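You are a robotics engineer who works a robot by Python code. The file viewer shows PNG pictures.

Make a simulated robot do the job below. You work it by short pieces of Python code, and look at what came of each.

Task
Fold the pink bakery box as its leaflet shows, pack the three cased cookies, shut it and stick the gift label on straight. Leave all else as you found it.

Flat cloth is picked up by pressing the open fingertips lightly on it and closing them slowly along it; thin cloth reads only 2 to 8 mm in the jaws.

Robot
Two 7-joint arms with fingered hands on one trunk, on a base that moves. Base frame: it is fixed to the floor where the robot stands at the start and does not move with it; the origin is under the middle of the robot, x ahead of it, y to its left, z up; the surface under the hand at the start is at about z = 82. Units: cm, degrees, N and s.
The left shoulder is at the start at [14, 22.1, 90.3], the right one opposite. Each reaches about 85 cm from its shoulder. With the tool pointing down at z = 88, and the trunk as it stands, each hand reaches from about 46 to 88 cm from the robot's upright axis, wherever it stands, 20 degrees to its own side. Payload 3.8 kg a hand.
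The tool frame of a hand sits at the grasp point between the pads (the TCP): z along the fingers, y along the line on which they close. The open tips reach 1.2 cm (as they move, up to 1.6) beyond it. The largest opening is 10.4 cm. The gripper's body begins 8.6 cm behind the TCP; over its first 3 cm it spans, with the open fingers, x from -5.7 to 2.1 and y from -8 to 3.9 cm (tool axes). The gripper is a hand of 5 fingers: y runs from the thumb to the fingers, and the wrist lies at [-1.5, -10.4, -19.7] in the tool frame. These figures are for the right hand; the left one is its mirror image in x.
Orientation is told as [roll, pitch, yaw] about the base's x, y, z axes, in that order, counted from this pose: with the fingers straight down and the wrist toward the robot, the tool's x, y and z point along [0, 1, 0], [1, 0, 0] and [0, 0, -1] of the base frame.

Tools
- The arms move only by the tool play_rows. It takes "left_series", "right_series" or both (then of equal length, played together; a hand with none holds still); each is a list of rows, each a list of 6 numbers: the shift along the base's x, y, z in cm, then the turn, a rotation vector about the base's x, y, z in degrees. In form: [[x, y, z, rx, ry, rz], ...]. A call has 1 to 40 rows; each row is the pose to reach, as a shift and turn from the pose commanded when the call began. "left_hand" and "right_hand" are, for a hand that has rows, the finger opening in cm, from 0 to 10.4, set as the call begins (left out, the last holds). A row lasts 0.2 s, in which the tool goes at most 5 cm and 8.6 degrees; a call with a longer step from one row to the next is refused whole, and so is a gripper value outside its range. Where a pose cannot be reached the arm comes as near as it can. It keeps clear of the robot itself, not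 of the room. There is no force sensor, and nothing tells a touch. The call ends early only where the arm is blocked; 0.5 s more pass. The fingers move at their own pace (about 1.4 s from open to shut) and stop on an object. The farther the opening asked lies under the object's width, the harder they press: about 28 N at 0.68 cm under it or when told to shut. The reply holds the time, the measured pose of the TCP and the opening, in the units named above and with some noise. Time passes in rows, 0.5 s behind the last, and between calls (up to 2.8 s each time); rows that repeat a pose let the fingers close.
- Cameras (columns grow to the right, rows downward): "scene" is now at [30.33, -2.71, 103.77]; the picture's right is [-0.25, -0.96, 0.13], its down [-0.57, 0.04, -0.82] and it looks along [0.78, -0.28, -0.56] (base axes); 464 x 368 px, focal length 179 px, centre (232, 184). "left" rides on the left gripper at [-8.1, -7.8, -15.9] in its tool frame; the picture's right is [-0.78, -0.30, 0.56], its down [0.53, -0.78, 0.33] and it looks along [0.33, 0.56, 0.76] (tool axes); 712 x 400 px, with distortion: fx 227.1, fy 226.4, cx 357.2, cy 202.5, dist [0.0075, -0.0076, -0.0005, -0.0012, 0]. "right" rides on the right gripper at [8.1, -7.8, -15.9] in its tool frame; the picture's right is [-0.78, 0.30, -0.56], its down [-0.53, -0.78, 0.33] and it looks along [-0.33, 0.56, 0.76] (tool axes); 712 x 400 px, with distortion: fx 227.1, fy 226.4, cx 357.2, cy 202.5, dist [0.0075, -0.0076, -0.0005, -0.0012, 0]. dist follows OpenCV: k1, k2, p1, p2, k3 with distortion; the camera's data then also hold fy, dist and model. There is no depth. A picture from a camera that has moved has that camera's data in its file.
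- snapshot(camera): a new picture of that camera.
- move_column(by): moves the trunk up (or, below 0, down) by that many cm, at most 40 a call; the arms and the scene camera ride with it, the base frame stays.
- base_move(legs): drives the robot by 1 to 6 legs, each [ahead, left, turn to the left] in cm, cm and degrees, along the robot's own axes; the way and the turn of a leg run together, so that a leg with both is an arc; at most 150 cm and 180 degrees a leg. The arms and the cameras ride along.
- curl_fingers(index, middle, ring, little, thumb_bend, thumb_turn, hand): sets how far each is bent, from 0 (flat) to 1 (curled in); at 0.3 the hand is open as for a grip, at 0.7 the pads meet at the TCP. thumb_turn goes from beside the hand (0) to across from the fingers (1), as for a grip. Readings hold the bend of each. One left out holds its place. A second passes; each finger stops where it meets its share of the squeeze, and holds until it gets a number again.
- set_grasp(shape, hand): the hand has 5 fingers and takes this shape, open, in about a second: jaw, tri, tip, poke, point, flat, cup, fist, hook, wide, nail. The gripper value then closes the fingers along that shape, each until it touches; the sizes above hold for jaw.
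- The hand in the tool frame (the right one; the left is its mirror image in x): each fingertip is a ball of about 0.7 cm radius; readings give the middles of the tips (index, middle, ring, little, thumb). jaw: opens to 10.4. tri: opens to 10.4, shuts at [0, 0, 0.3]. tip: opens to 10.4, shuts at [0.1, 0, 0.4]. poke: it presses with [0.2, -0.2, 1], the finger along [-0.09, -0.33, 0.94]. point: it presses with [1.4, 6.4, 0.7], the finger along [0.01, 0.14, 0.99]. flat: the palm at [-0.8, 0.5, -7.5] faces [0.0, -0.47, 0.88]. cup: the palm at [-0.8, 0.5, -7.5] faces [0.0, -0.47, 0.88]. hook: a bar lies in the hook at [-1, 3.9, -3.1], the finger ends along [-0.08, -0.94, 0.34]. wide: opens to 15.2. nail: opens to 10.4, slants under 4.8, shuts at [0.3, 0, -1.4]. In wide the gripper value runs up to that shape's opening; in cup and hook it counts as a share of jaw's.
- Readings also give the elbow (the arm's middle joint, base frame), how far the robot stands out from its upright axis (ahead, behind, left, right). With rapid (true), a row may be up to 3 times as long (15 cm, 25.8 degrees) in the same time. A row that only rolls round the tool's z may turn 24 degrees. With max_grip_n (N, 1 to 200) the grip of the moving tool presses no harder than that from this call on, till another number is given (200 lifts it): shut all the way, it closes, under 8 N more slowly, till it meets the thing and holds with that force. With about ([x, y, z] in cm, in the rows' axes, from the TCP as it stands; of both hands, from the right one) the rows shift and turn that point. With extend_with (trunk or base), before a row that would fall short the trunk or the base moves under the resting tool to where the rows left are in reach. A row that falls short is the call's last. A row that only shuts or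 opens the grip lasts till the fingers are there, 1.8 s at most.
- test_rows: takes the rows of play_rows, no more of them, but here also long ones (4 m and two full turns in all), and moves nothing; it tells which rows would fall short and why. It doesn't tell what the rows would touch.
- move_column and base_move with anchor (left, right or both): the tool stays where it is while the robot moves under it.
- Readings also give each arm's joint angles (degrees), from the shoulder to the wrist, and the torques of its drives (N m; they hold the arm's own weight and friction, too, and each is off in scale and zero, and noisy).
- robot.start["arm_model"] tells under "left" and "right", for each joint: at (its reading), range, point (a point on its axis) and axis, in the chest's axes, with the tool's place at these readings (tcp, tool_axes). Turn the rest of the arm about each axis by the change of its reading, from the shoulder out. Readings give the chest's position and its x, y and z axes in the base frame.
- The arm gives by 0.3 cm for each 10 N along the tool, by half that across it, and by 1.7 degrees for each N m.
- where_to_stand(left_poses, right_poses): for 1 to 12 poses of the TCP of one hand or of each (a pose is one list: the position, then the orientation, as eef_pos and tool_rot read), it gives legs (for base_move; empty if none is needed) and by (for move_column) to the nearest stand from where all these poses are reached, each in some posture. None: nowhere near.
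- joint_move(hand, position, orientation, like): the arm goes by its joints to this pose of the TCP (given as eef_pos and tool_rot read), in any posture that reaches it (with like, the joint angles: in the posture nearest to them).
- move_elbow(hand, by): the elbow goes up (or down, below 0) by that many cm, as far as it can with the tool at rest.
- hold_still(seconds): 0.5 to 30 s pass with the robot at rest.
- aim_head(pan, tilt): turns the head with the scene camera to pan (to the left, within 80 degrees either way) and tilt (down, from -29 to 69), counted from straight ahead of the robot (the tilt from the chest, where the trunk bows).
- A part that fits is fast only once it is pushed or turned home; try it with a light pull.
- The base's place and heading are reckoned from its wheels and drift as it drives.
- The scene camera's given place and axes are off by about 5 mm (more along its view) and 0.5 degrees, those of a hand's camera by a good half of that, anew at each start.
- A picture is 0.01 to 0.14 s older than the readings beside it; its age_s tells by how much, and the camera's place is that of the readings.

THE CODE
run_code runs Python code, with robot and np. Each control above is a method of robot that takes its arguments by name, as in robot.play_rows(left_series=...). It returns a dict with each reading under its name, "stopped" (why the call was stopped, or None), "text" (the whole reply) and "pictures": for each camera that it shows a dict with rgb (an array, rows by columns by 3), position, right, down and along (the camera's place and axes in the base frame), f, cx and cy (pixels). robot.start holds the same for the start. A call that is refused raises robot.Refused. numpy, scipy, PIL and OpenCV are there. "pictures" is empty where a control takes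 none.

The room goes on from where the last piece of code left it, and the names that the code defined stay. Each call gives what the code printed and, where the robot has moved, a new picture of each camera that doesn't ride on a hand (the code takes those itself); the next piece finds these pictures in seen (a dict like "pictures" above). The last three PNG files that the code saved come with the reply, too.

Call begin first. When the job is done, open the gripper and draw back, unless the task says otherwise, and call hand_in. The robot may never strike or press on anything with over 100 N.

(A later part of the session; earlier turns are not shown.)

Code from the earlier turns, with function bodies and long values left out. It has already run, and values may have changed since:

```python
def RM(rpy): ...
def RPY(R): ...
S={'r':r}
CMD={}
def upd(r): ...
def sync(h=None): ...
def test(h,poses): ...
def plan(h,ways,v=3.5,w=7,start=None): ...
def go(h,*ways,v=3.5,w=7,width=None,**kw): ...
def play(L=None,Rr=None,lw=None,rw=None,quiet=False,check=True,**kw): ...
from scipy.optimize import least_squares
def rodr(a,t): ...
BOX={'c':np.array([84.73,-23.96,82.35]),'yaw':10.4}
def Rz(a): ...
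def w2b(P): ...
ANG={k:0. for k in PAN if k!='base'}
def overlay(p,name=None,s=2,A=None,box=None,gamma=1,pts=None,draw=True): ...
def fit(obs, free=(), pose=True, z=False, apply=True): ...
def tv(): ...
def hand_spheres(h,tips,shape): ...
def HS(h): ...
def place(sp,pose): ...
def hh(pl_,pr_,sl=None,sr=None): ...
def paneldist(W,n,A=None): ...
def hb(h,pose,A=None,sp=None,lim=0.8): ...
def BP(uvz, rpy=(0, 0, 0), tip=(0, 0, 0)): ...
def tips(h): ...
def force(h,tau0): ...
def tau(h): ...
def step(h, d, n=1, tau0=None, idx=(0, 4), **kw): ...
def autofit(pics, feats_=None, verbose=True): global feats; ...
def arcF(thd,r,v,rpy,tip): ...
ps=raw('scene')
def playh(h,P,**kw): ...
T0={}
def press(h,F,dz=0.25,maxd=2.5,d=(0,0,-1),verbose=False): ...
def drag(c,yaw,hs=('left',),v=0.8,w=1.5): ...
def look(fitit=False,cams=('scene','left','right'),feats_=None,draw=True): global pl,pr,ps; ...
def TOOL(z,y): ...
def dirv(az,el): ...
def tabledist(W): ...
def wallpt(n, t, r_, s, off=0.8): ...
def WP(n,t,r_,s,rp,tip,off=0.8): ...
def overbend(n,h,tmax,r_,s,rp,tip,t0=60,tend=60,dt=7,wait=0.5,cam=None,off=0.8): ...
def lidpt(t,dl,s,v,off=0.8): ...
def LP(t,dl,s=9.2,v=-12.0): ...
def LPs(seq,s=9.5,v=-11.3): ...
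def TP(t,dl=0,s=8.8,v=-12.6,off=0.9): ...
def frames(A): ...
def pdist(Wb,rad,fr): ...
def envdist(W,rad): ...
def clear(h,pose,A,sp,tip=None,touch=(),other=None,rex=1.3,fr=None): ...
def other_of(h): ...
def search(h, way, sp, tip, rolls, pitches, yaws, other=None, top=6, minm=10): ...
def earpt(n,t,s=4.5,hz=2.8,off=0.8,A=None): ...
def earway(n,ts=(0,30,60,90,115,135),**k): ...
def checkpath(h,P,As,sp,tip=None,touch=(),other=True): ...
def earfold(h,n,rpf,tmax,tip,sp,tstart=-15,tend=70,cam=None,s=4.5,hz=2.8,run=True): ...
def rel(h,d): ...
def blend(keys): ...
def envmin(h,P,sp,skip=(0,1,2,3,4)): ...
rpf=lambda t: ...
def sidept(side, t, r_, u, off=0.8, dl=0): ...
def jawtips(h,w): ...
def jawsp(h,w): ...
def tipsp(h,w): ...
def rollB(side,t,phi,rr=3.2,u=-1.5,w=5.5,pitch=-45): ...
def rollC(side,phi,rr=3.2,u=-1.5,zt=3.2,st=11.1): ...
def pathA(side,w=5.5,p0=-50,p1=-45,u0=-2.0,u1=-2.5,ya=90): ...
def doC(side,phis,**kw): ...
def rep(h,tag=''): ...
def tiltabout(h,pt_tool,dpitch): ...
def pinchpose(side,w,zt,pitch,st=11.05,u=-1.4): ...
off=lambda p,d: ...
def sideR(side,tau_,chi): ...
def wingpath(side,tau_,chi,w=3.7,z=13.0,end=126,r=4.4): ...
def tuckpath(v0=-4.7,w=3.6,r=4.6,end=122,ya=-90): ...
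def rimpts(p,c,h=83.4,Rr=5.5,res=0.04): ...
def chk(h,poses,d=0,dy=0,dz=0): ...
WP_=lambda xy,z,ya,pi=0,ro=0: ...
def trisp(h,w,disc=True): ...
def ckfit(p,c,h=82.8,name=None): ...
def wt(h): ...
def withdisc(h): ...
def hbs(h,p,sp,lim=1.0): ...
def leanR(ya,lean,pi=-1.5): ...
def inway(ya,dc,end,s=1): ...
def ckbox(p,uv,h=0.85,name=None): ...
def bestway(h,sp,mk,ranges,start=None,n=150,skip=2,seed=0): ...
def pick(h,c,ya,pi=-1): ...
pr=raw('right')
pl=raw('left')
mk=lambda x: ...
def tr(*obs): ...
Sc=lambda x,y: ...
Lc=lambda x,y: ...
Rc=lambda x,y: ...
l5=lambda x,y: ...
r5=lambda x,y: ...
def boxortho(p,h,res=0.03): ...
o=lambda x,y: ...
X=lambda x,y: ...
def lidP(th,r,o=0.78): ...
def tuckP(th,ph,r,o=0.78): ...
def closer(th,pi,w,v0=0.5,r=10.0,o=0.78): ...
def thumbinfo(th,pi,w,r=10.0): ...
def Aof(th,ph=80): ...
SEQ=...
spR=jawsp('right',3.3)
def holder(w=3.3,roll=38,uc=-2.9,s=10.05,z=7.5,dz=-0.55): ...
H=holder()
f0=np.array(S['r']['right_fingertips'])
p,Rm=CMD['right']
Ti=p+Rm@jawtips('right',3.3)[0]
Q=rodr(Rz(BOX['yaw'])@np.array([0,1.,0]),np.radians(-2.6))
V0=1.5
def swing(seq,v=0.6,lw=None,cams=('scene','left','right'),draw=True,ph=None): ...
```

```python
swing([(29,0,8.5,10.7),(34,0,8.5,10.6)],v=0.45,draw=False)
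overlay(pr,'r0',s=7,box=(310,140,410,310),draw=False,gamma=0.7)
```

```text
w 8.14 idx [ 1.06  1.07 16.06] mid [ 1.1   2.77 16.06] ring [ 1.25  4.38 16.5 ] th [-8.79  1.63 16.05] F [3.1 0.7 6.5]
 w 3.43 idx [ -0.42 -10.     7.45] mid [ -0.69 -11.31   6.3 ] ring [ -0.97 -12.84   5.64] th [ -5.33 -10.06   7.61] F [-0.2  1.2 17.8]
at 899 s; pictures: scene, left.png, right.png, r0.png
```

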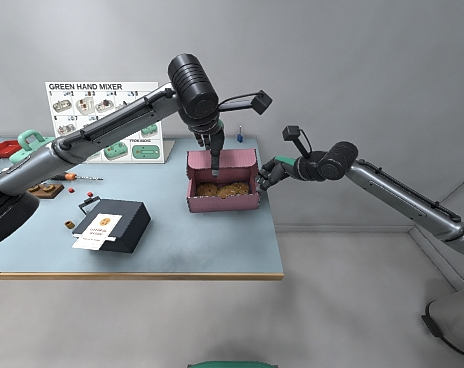

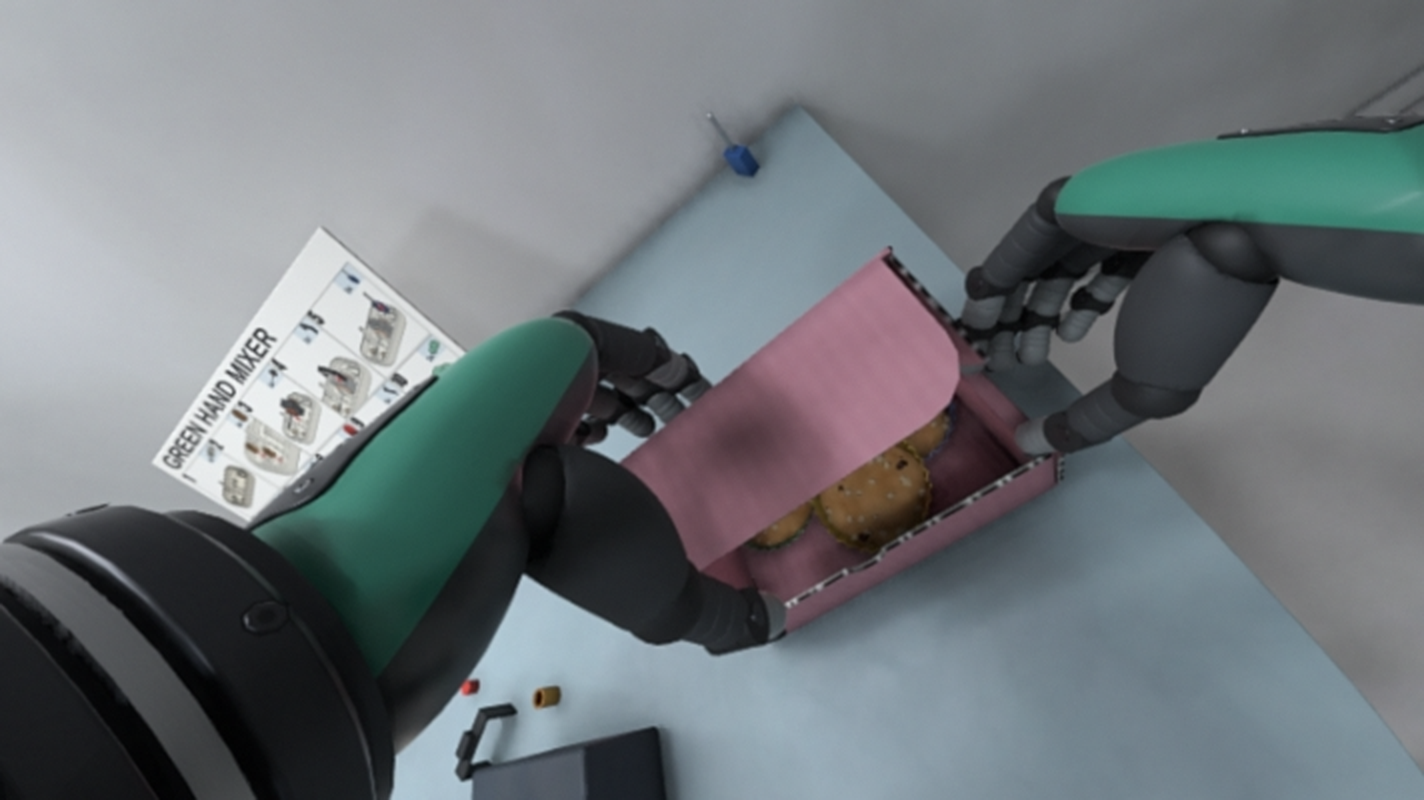

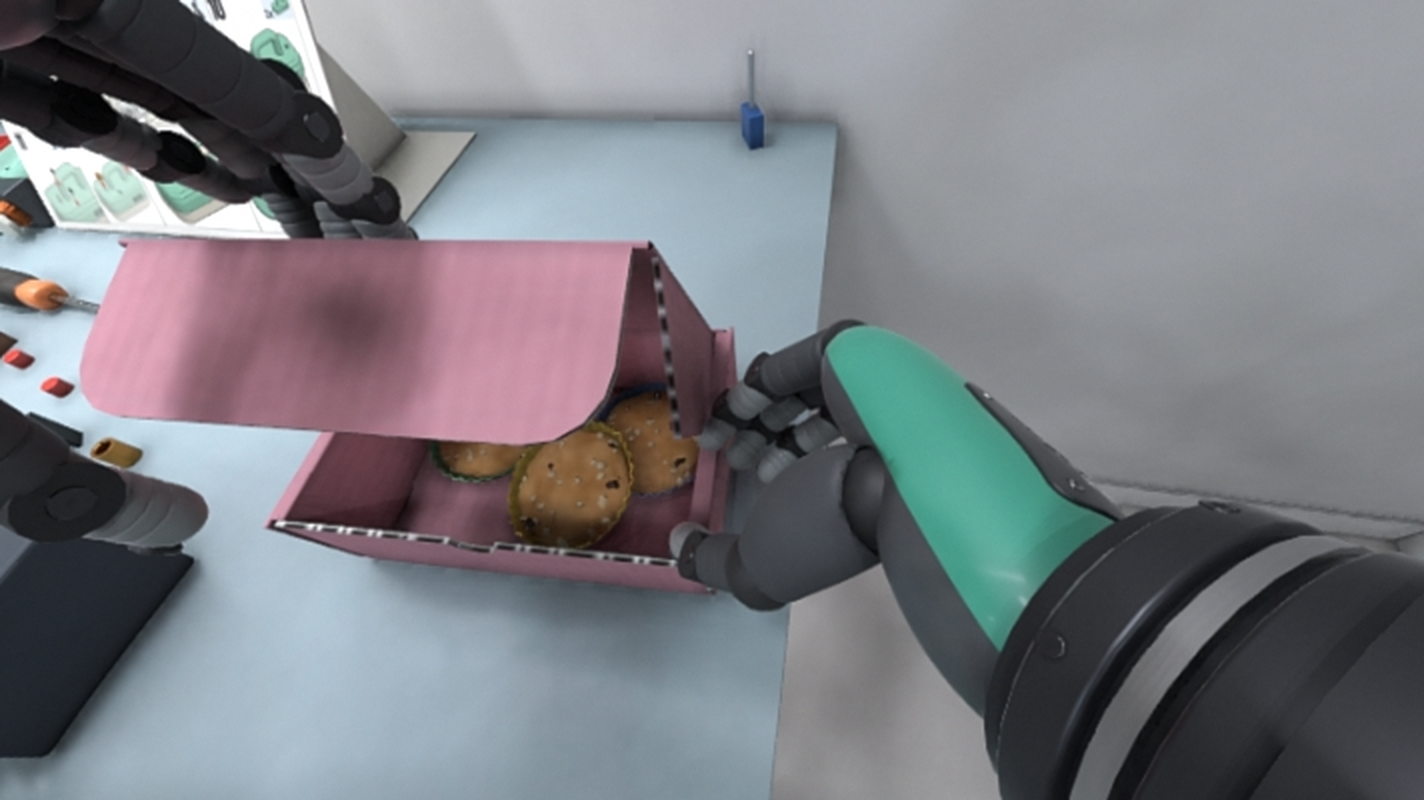

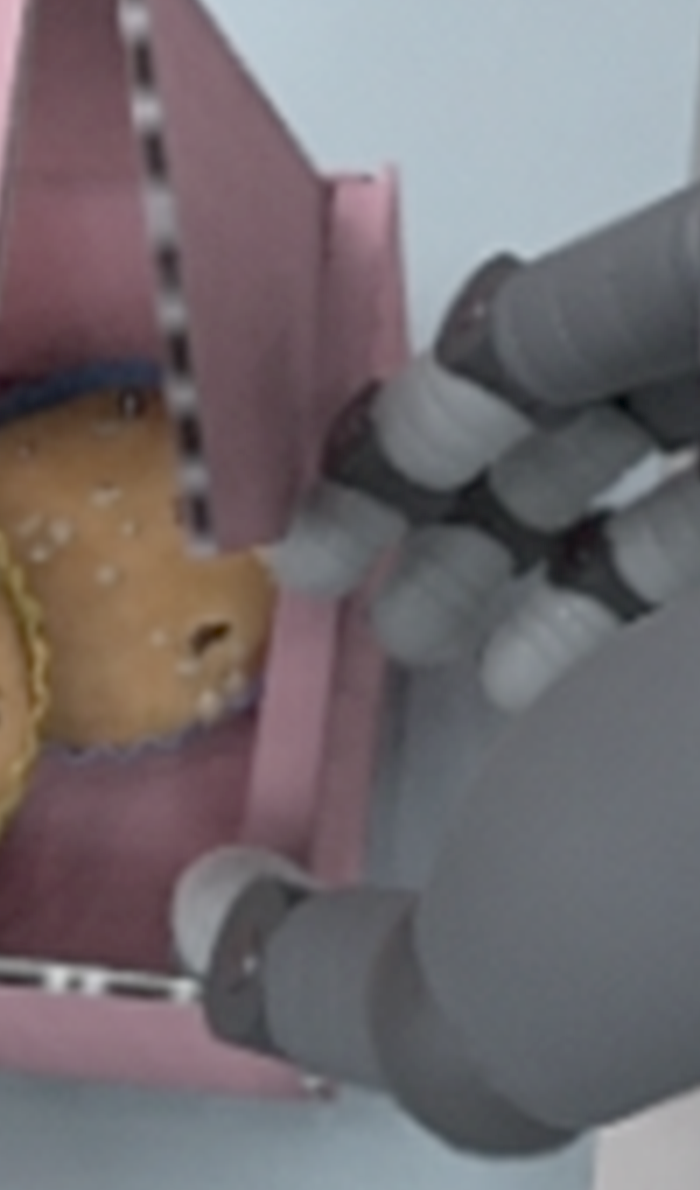

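```python
go('left',closer(31,0,8.5,V0,r=10.55),v=0.3,quiet=True); rep('left')
p=CMD['right']
go('right',off(p,(0,0,1.5)),off(p,(0,-1.5,3.0)),off(p,(-1,-4,3.5)),v=0.6,quiet=True)
rep('left'); rep('right')
look(cams=('scene','left','right'),draw=False)
```

```text
w 8.37 idx [ 1.53  1.06 16.07] mid [ 1.54  2.71 16.17] ring [ 1.7   4.32 16.61] th [-8.35  1.6  16.22] F [0.1 0.2 3.3]
 w 8.38 idx [ 1.69  0.91 16.01] mid [ 1.75  2.58 16.09] ring [ 1.81  4.16 16.49] th [-8.24  1.44 16.12] F [-0.2 -0.1  3.2]
 w 3.48 idx [ -1.29 -13.96   9.63] mid [ -1.59 -15.28   8.5 ] ring [ -1.9  -16.82   7.87] th [ -6.2  -14.01   9.93] F [ 1.8  1.5 -1. ]
at 903 s; pictures: scene, scene.png, left.png, right.png
```

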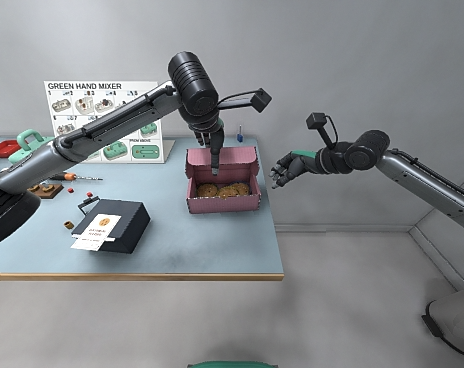

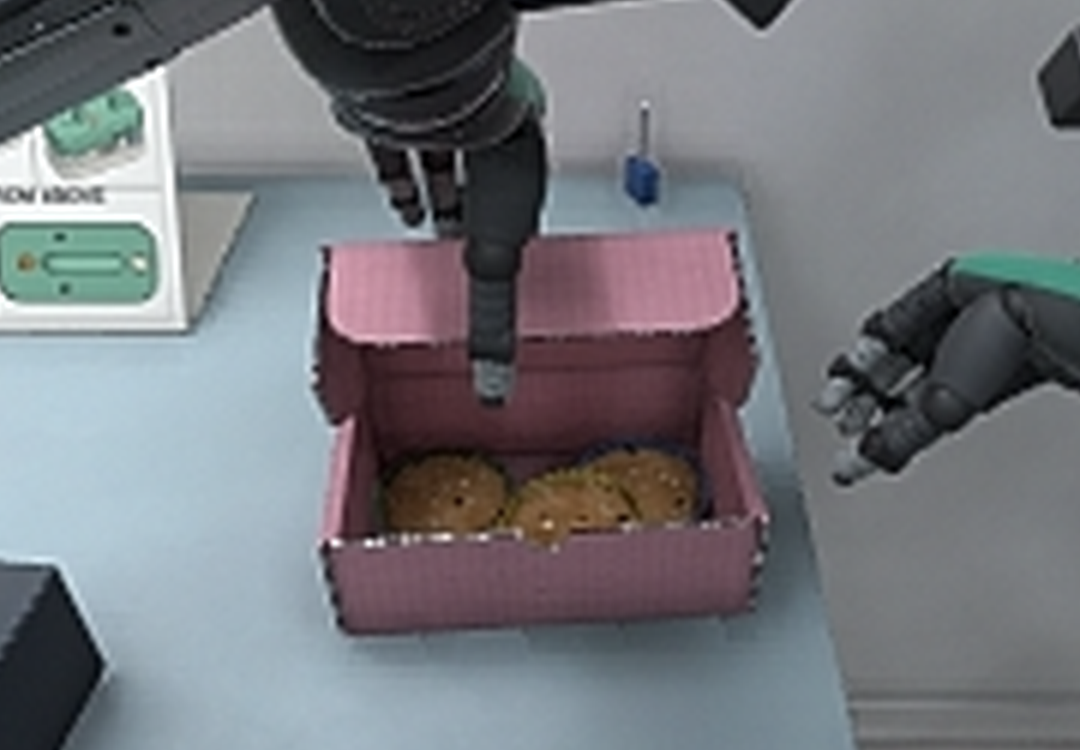

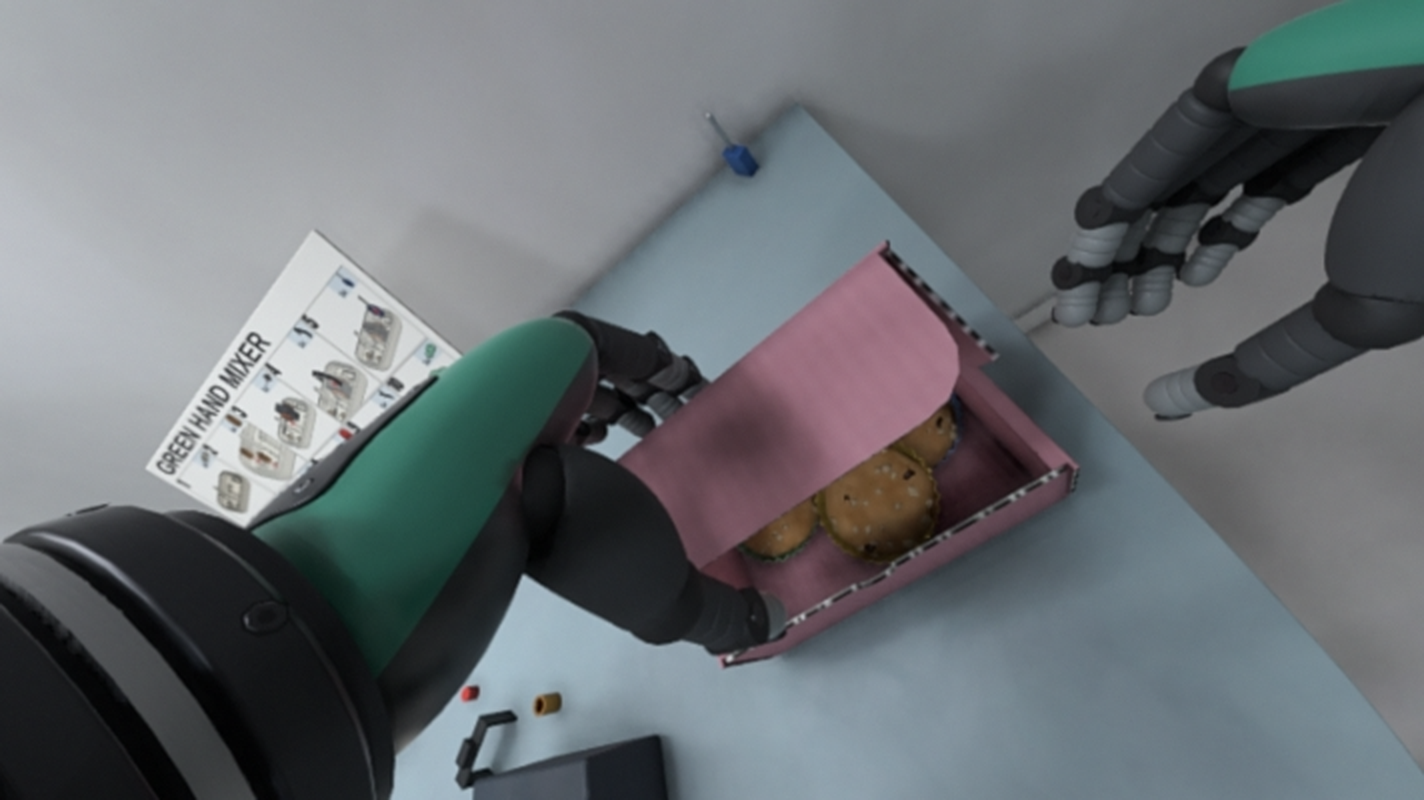

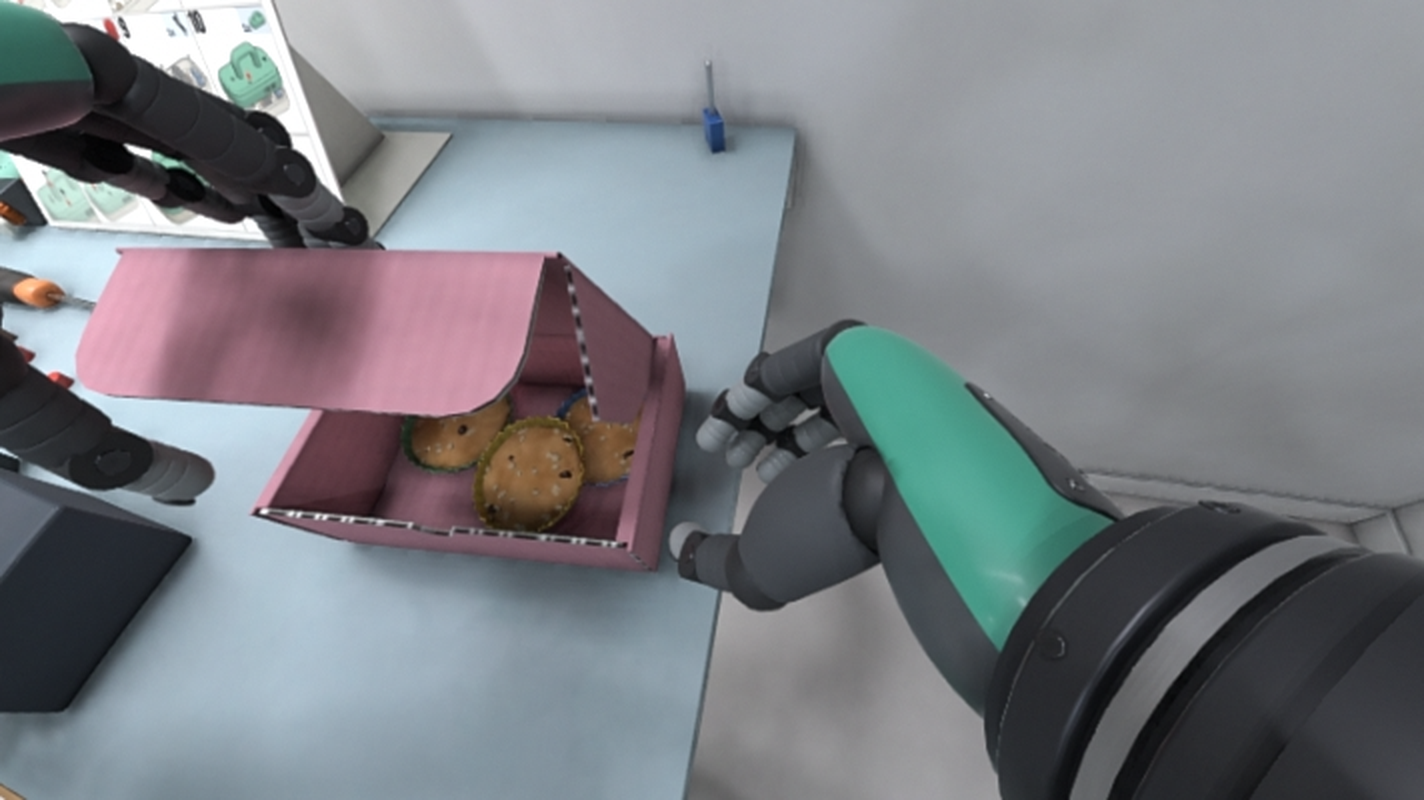

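```python
ox,oy=S['sbox'][0]*6,S['sbox'][1]*6
obs=[(pr,2,'sL',(-6.5,16.85),(253,513)),(pr,2,'F',(-12.85,1.05),(412,526)),(pr,2,'F',(-12.85,-1.05),(453,530)),(pr,2,'lid',(25.5,-9.15),(560,253)),(pr,2,'lid',(25.5,9.15),(117,250)),
(pr,2,'wR',(22.8,-14.85),(596,420)),(pr,2,'base',(-6.4,-10.3),(655,570)),(pr,2,'sR',(6.5,-16.85),(673,335)),
(pl,2,'sL',(-6.5,16.85),(722,667)),(pl,2,'lid',(25.5,-9.15),(888,242)),(pl,2,'sR',(-6.5,-16.85),(1078,467)),(pl,2,'wR',(22.8,-14.85),(996,357))]
fit(obs,free=('lid','wR'))
rep('left')
overlay(pr,'r0',s=9,box=(270,120,360,240),draw=False,gamma=0.7)
overlay(pr,'right')
overlay(ps,'scene',s=12,box=(180,140,270,220),gamma=0.7,draw=False)
```

```text
shift [-0.93 -0.11  0.    4.61] {'lid': np.float64(24.2), 'wR': np.float64(82.3)} res [0.26 0.07 0.07 0.04 0.16 0.18 0.16 0.18 0.17 0.14 0.21 0.05]
{'c': array([ 77.16, -30.71,  82.2 ]), 'yaw': np.float64(10.459467287667096)}
 w 8.38 idx [ 2.68  0.71 16.01] mid [ 2.88  2.37 16.09] ring [ 3.07  3.94 16.49] th [-7.17  2.03 16.12] F [-0.2 -0.1  3.2]
at 903 s; pictures: r0.png, right.png, scene.png
```

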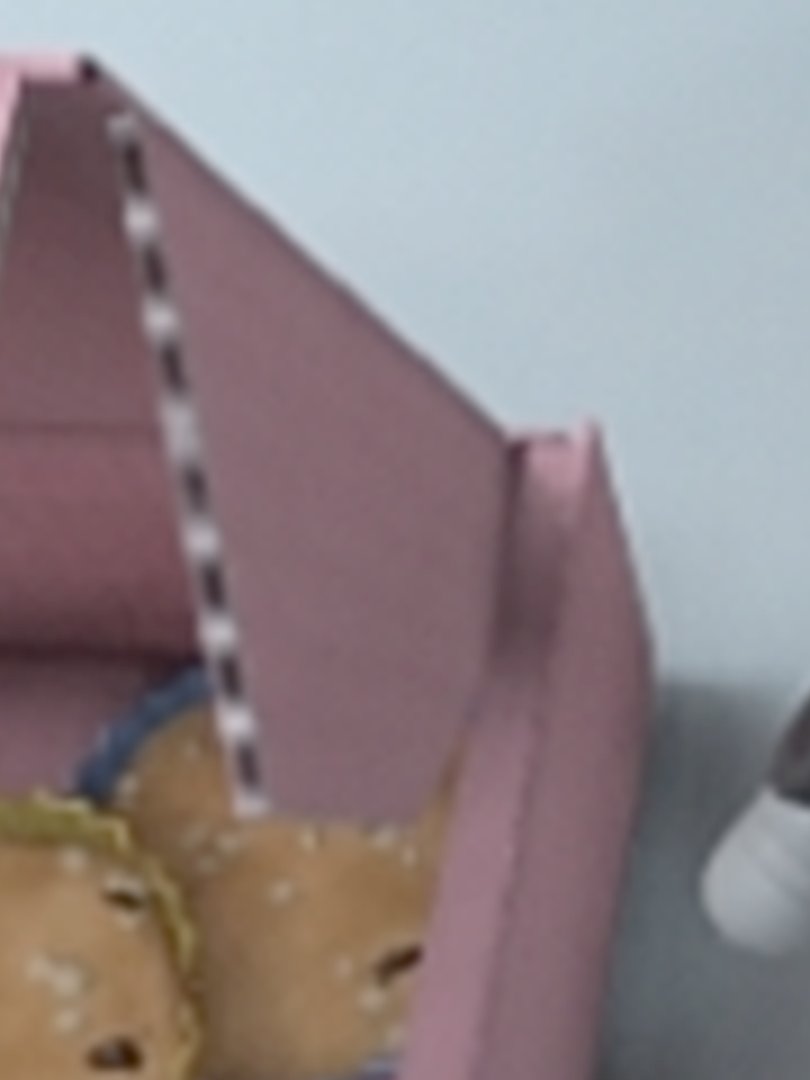

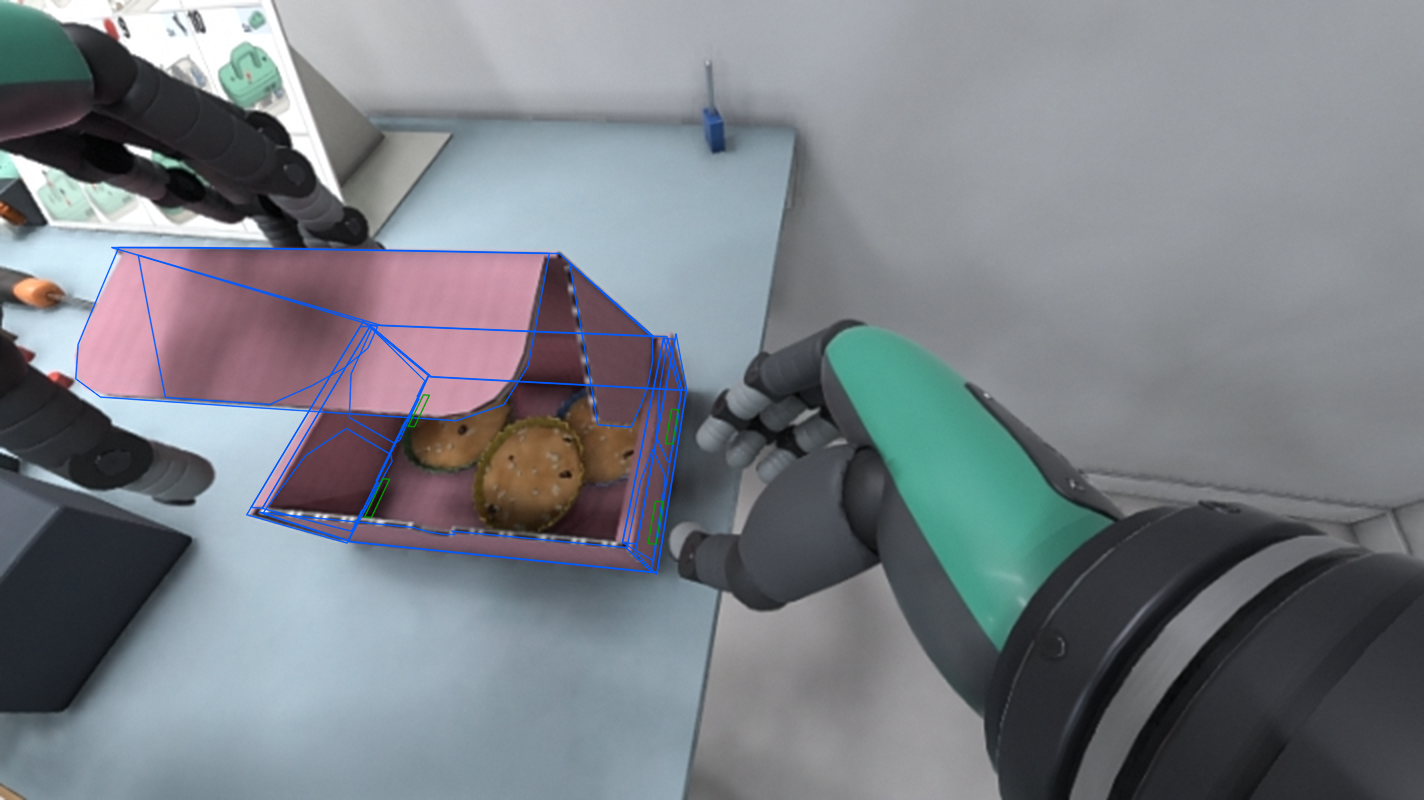

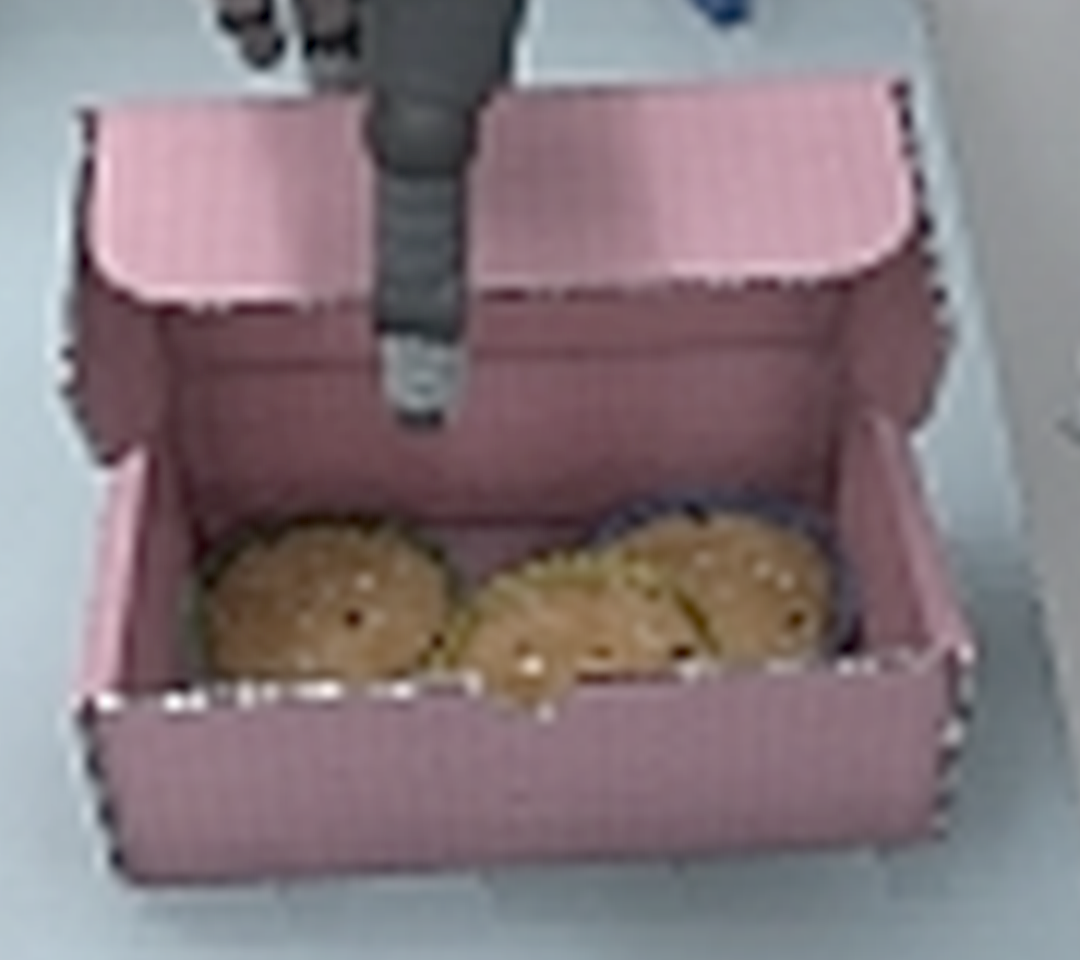

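```python
V0=1.2
for th,r in [(27,10.1),(30,10.0),(33,9.95)]:
    go('left',closer(th,0,8.4,V0,r=r),v=0.35,w=1.2,quiet=True); rep('left')
    if np.linalg.norm(force('left',T0['left']))>9: break
ANG['lid']=th
look(cams=('scene','left','right'))
overlay(pr,'r0',s=9,box=(270,120,360,240),draw=False,gamma=0.7)
```

```text
w 8.3 idx [ 2.63  0.55 15.97] mid [ 2.7   2.22 16.05] ring [ 2.77  3.81 16.44] th [-7.29  1.12 16.08] F [-0.6 -0.2  1.8]
 w 8.44 idx [ 1.97  0.42 15.5 ] mid [ 2.04  2.17 15.64] ring [ 2.11  3.76 16.04] th [-7.95  1.09 15.66] F [-0.3 -0.5  2.4]
 w 8.32 idx [ 1.68  0.53 15.48] mid [ 1.73  2.39 15.47] ring [ 1.8   3.97 15.87] th [-8.25  1.29 15.49] F [0.1 0.  3.1]
at 907 s; pictures: scene, left.png, right.png, r0.png
```

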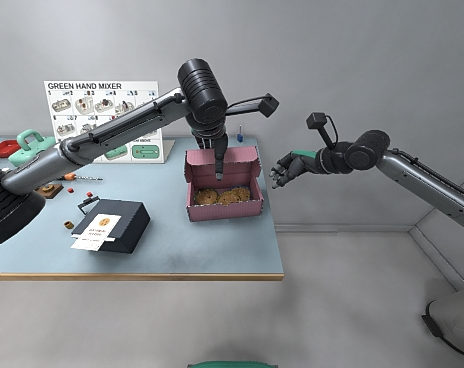

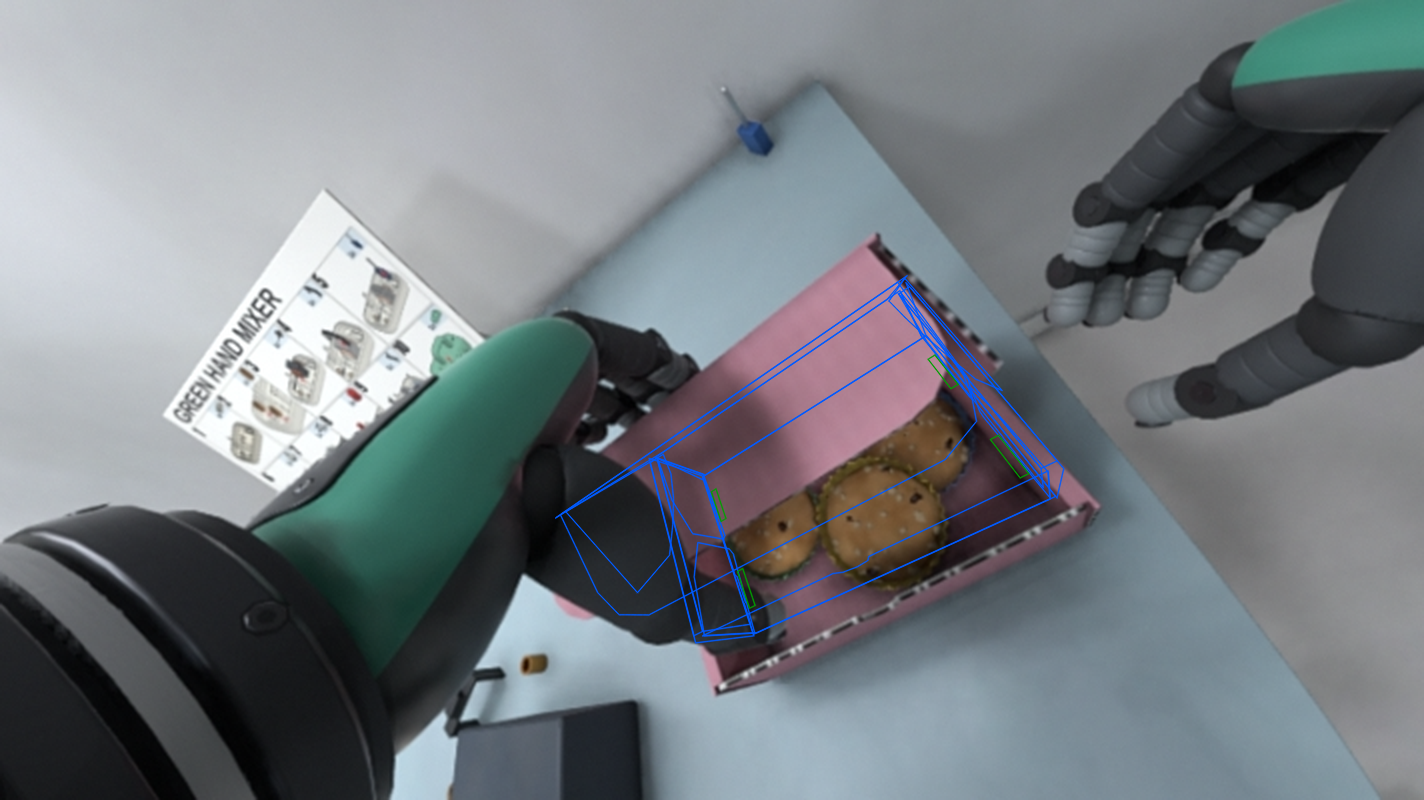

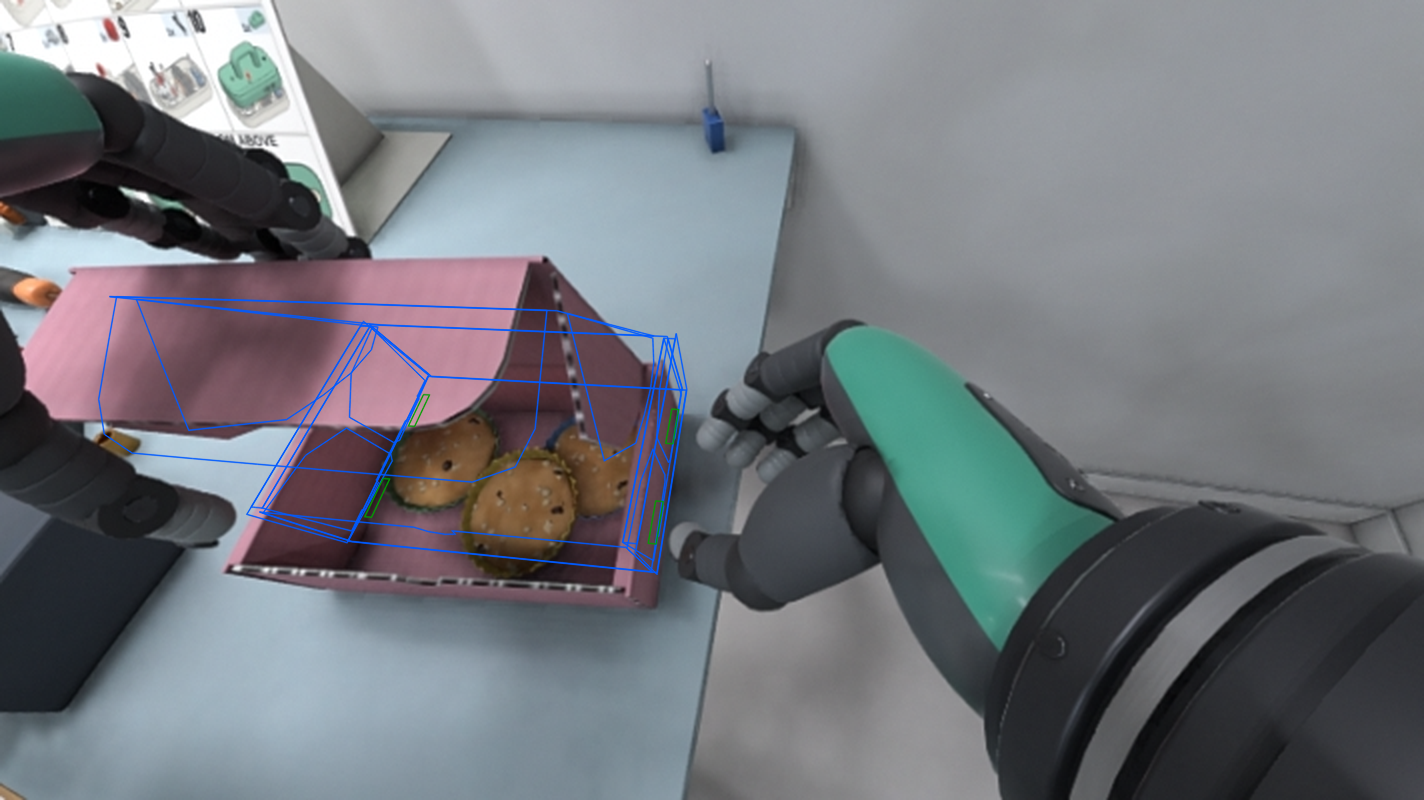

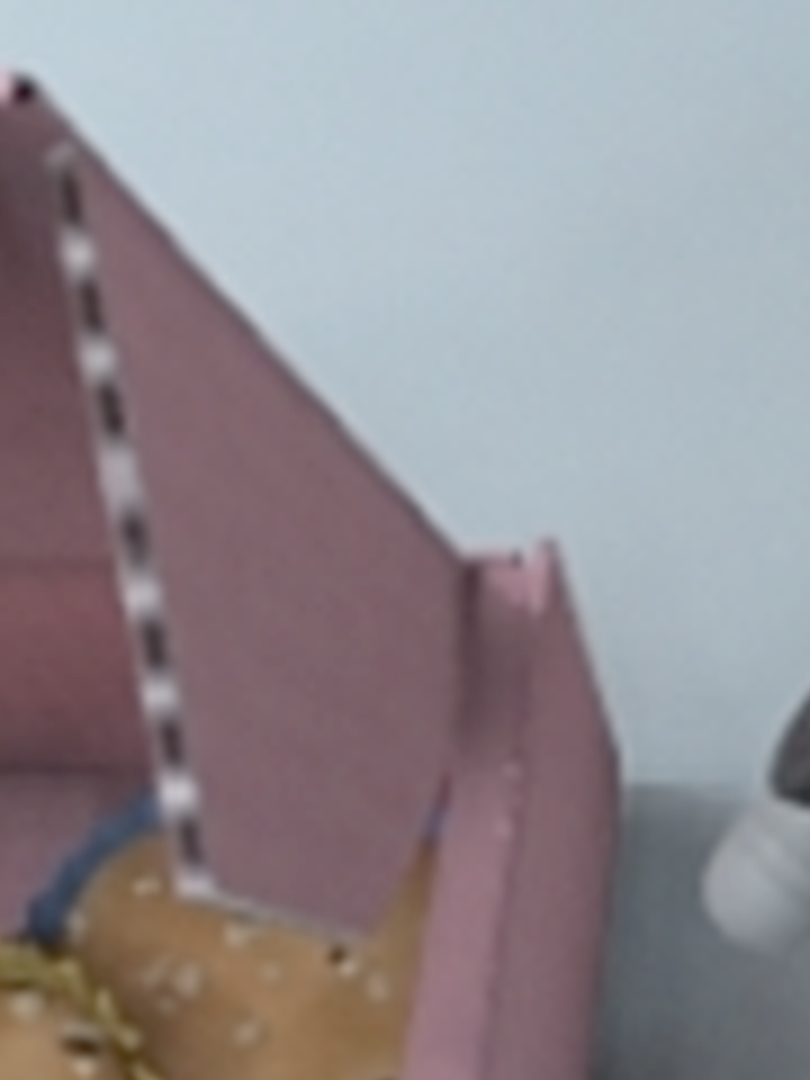

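```python
p=CMD['left']
go('left',off(p,(1.6,0,0.6)),off(p,(1.6,0,7.5)),v=0.8,quiet=True)
r=upd(robot.base_move(legs=[[-6,0,0]])); r=S['r']; print(r['stopped'],r['robot x, y, heading'])
sync()
go('left',off(CMD['left'],(4,0,0)),v=1.5,quiet=True); go('right',off(CMD['right'],(4,-1,0)),v=1.5,quiet=True)
BOX['c']=np.array([74.9,-31.1,82.2]); BOX['yaw']=12.0; ANG['lid']=10
look()
```

```text
None [13.35, -40.12, 5.8]
at 914 s; pictures: scene, scene.png, left.png, right.png
```

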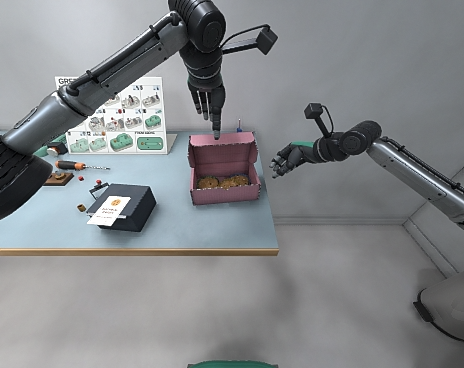

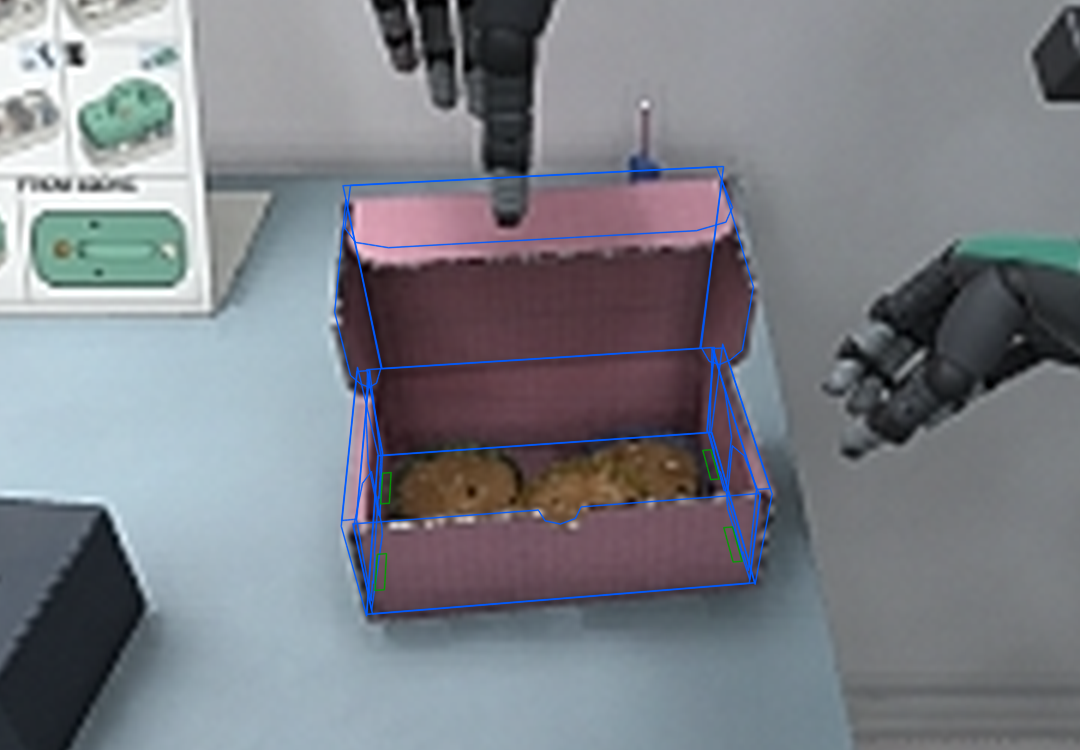

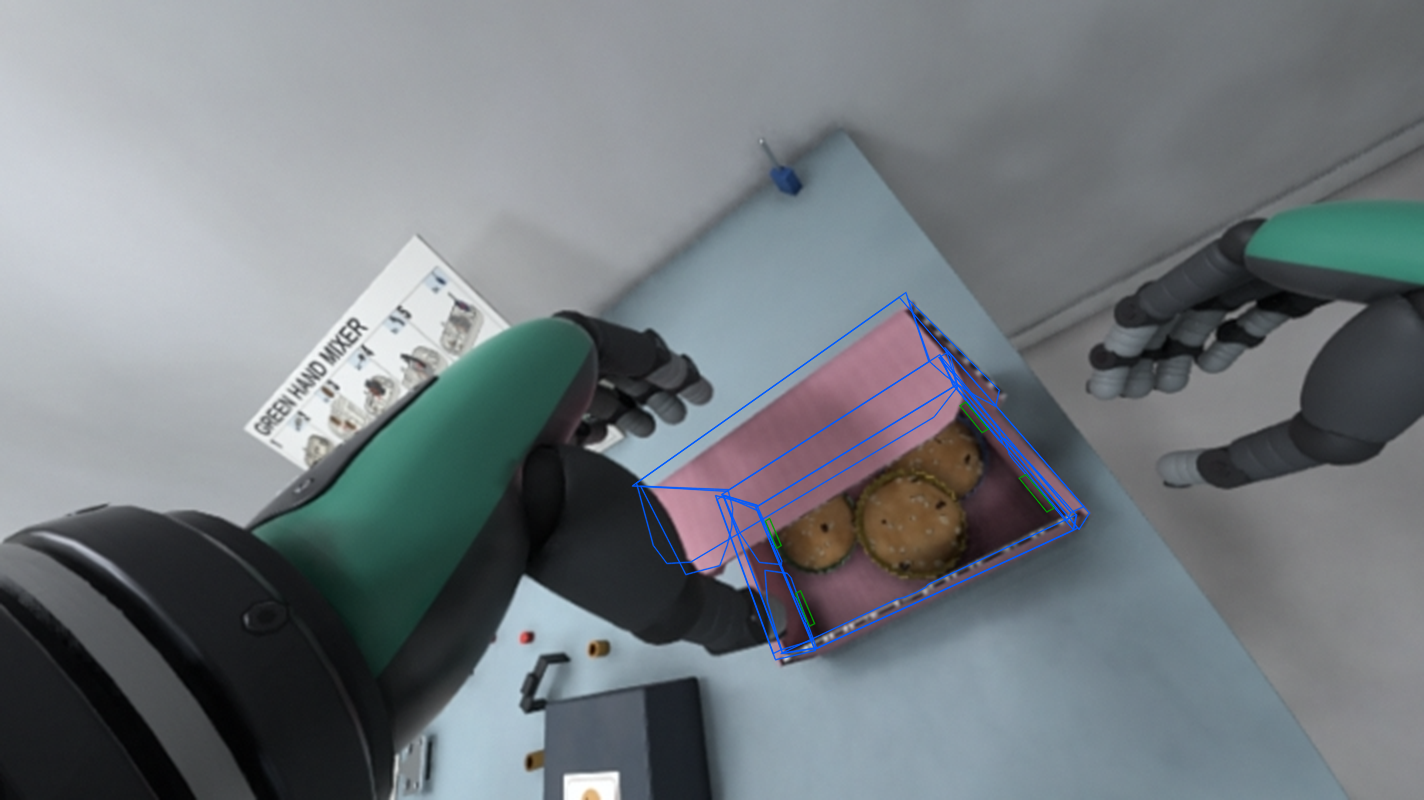

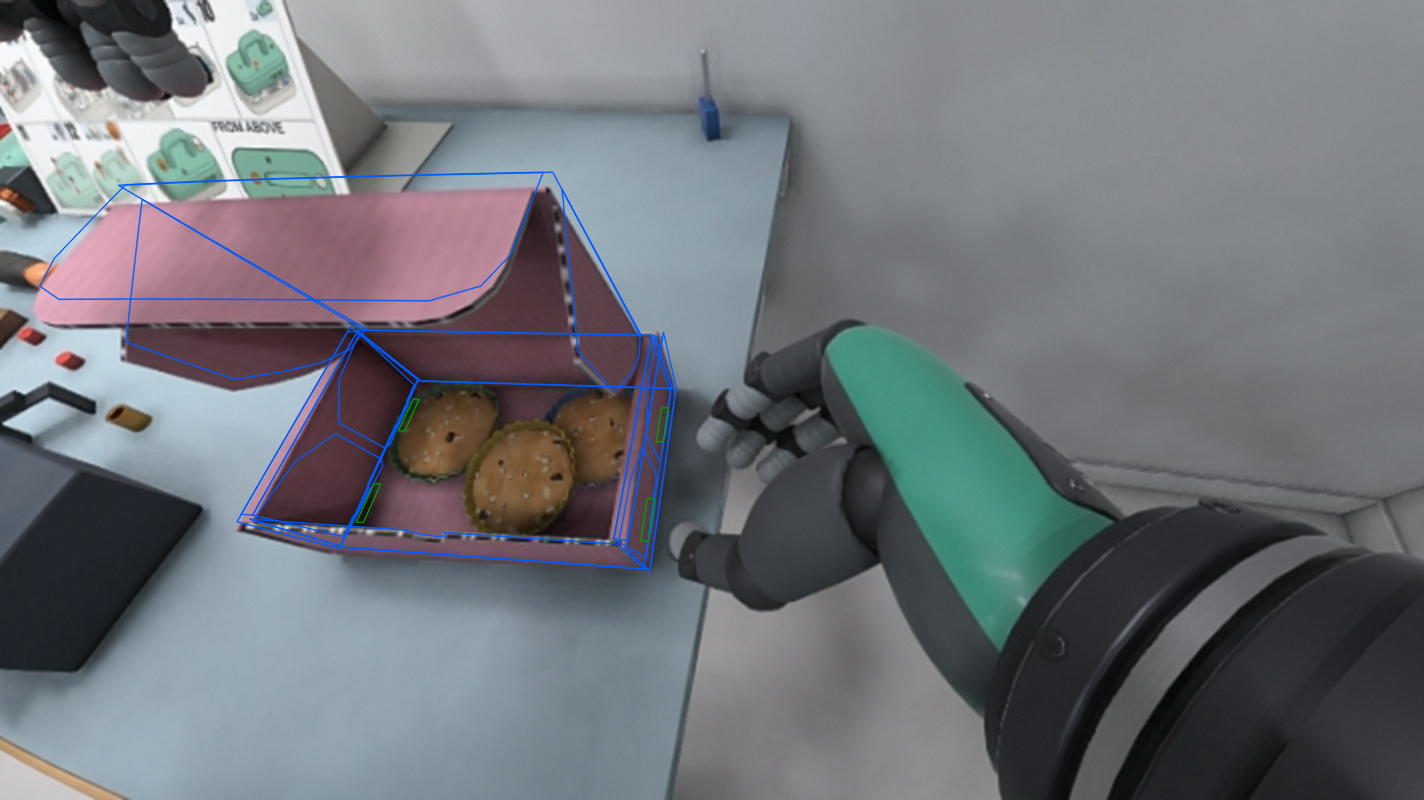

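```python
obs=[(pr,2,'sL',(-6.5,16.85),(238,529)),(pr,2,'F',(-12.85,1.05),(403,535)),(pr,2,'F',(-12.85,-1.05),(445,538)),(pr,2,'lid',(25.5,-9.15),(549,188)),(pr,2,'lid',(25.5,9.15),(106,207)),
(pr,2,'wR',(22.8,-14.85),(577,366)),(pr,2,'base',(-6.4,-10.3),(649,567)),(pr,2,'sR',(6.5,-16.85),(660,334)),(pr,2,'wL',(22.8,14.85),(123,360)),(pr,2,'wL',(18.5,14.85),(233,390)),
(pl,2,'sL',(-6.5,16.85),(779,665)),(pl,2,'lid',(25.5,-9.15),(912,300)),(pl,2,'sR',(-6.5,-16.85),(1087,512)),(pl,2,'wR',(22.8,-14.85),(1004,398))]
fit(obs,free=('lid','wR','wL'))
V0=-0.4
def pit(th): return float(np.interp(th,[10,20,50,68],[10,6,-21,-36]))
SEQ2=[(13,3.6),(20,3.4),(30,3.2),(40,3.0),(50,2.8),(56,2.8),(62,2.8),(68,2.8)]
for th,w in SEQ2:
    ti=thumbinfo(th,pit(th),w); p=closer(th,pit(th),w,V0)
    print(th,pit(th),w,ti, hb('left',p,Aof(th,ti[1]),jawsp('left',w),0.6))
PL=plan('left',[off(closer(13,pit(13),3.6,V0),(0,0,6))]+[closer(th,pit(th),w,V0) for th,w in SEQ2],v=3,w=6)
print(test('left',PL).split('\n')[0],chk('left',PL))
print([round(float(hh(p,CMD['right'],jawsp('left',3),spR)[0]),1) for p in PL])
overlay(pr,'right')
```

```text
shift [-0.2  -0.01  0.    1.04] {'lid': np.float64(12.6), 'wR': np.float64(82.6), 'wL': np.float64(83.2)} res [0.16 0.08 0.13 0.09 0.15 0.04 0.17 0.14 0.05 0.07 0.05 0.11 0.16 0.06]
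{'c': array([ 74.7 , -31.11,  82.2 ]), 'yaw': np.float64(13.037373467973357)}
13 8.8 3.6 (array([-0.21,  0.5 , 17.3 ]), np.float64(110.2), np.float64(3.89)) {'lid': (0.3, 'middle', 'out'), 'tuck': (0.0, 'thumb', 'out')}
20 6.0 3.4 (array([-1.25,  0.5 , 16.78]), np.float64(108.3), np.float64(3.51)) {'lid': (0.3, 'middle', 'out'), 'tuck': (0.0, 'thumb', 'out')}
30 -3.0 3.2 (array([-2.72,  0.5 , 15.4 ]), np.float64(109.7), np.float64(3.29)) {'lid': (0.3, 'middle', 'out'), 'tuck': (0.0, 'thumb', 'out')}
40 -12.0 3.0 (array([-3.95,  0.5 , 13.82]), np.float64(111.5), np.float64(3.08)) {'lid': (0.3, 'middle', 'out'), 'tuck': (0.0, 'thumb', 'out')}
50 -21.0 2.8 (array([-4.91,  0.5 , 12.08]), np.float64(113.6), np.float64(2.86)) {'lid': (0.3, 'middle', 'out'), 'tuck': (0.0, 'thumb', 'out')}
56 -26.0 2.8 (array([-5.46,  0.5 , 10.94]), np.float64(112.7), np.float64(2.81)) {'lid': (0.2, 'middle', 'out'), 'tuck': (0.0, 'thumb', 'out')}
62 -31.0 2.8 (array([-5.9 ,  0.5 ,  9.75]), np.float64(111.8), np.float64(2.76)) {'lid': (0.2, 'middle', 'out'), 'tuck': (0.0, 'thumb', 'out')}
68 -36.0 2.8 (array([-6.22,  0.5 ,  8.52]), np.float64(110.8), np.float64(2.72)) {'lid': (0.2, 'middle', 'out'), 'tuck': (0.0, 'thumb', 'out')}
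every row is in reach [(24, 19, 75), (23, 12, 62), (24, 14, 65), (26, 15, 67), (26, 18, 75), (27, 21, 82), (27, 23, 89), (26, 24, 95), (25, 26, 100), (23, 26, 104), (21, 25, 108), (21, 20, 111), (28, 11, 113), (29, 8, 115)]
[10.4, 11.4, 9.5, 7.9, 6.5, 5.1, 4.1, 3.6, 3.9, 4.8, 6.0, 7.7, 9.7, 11.4]
at 914 s; pictures: scene, right.png
```

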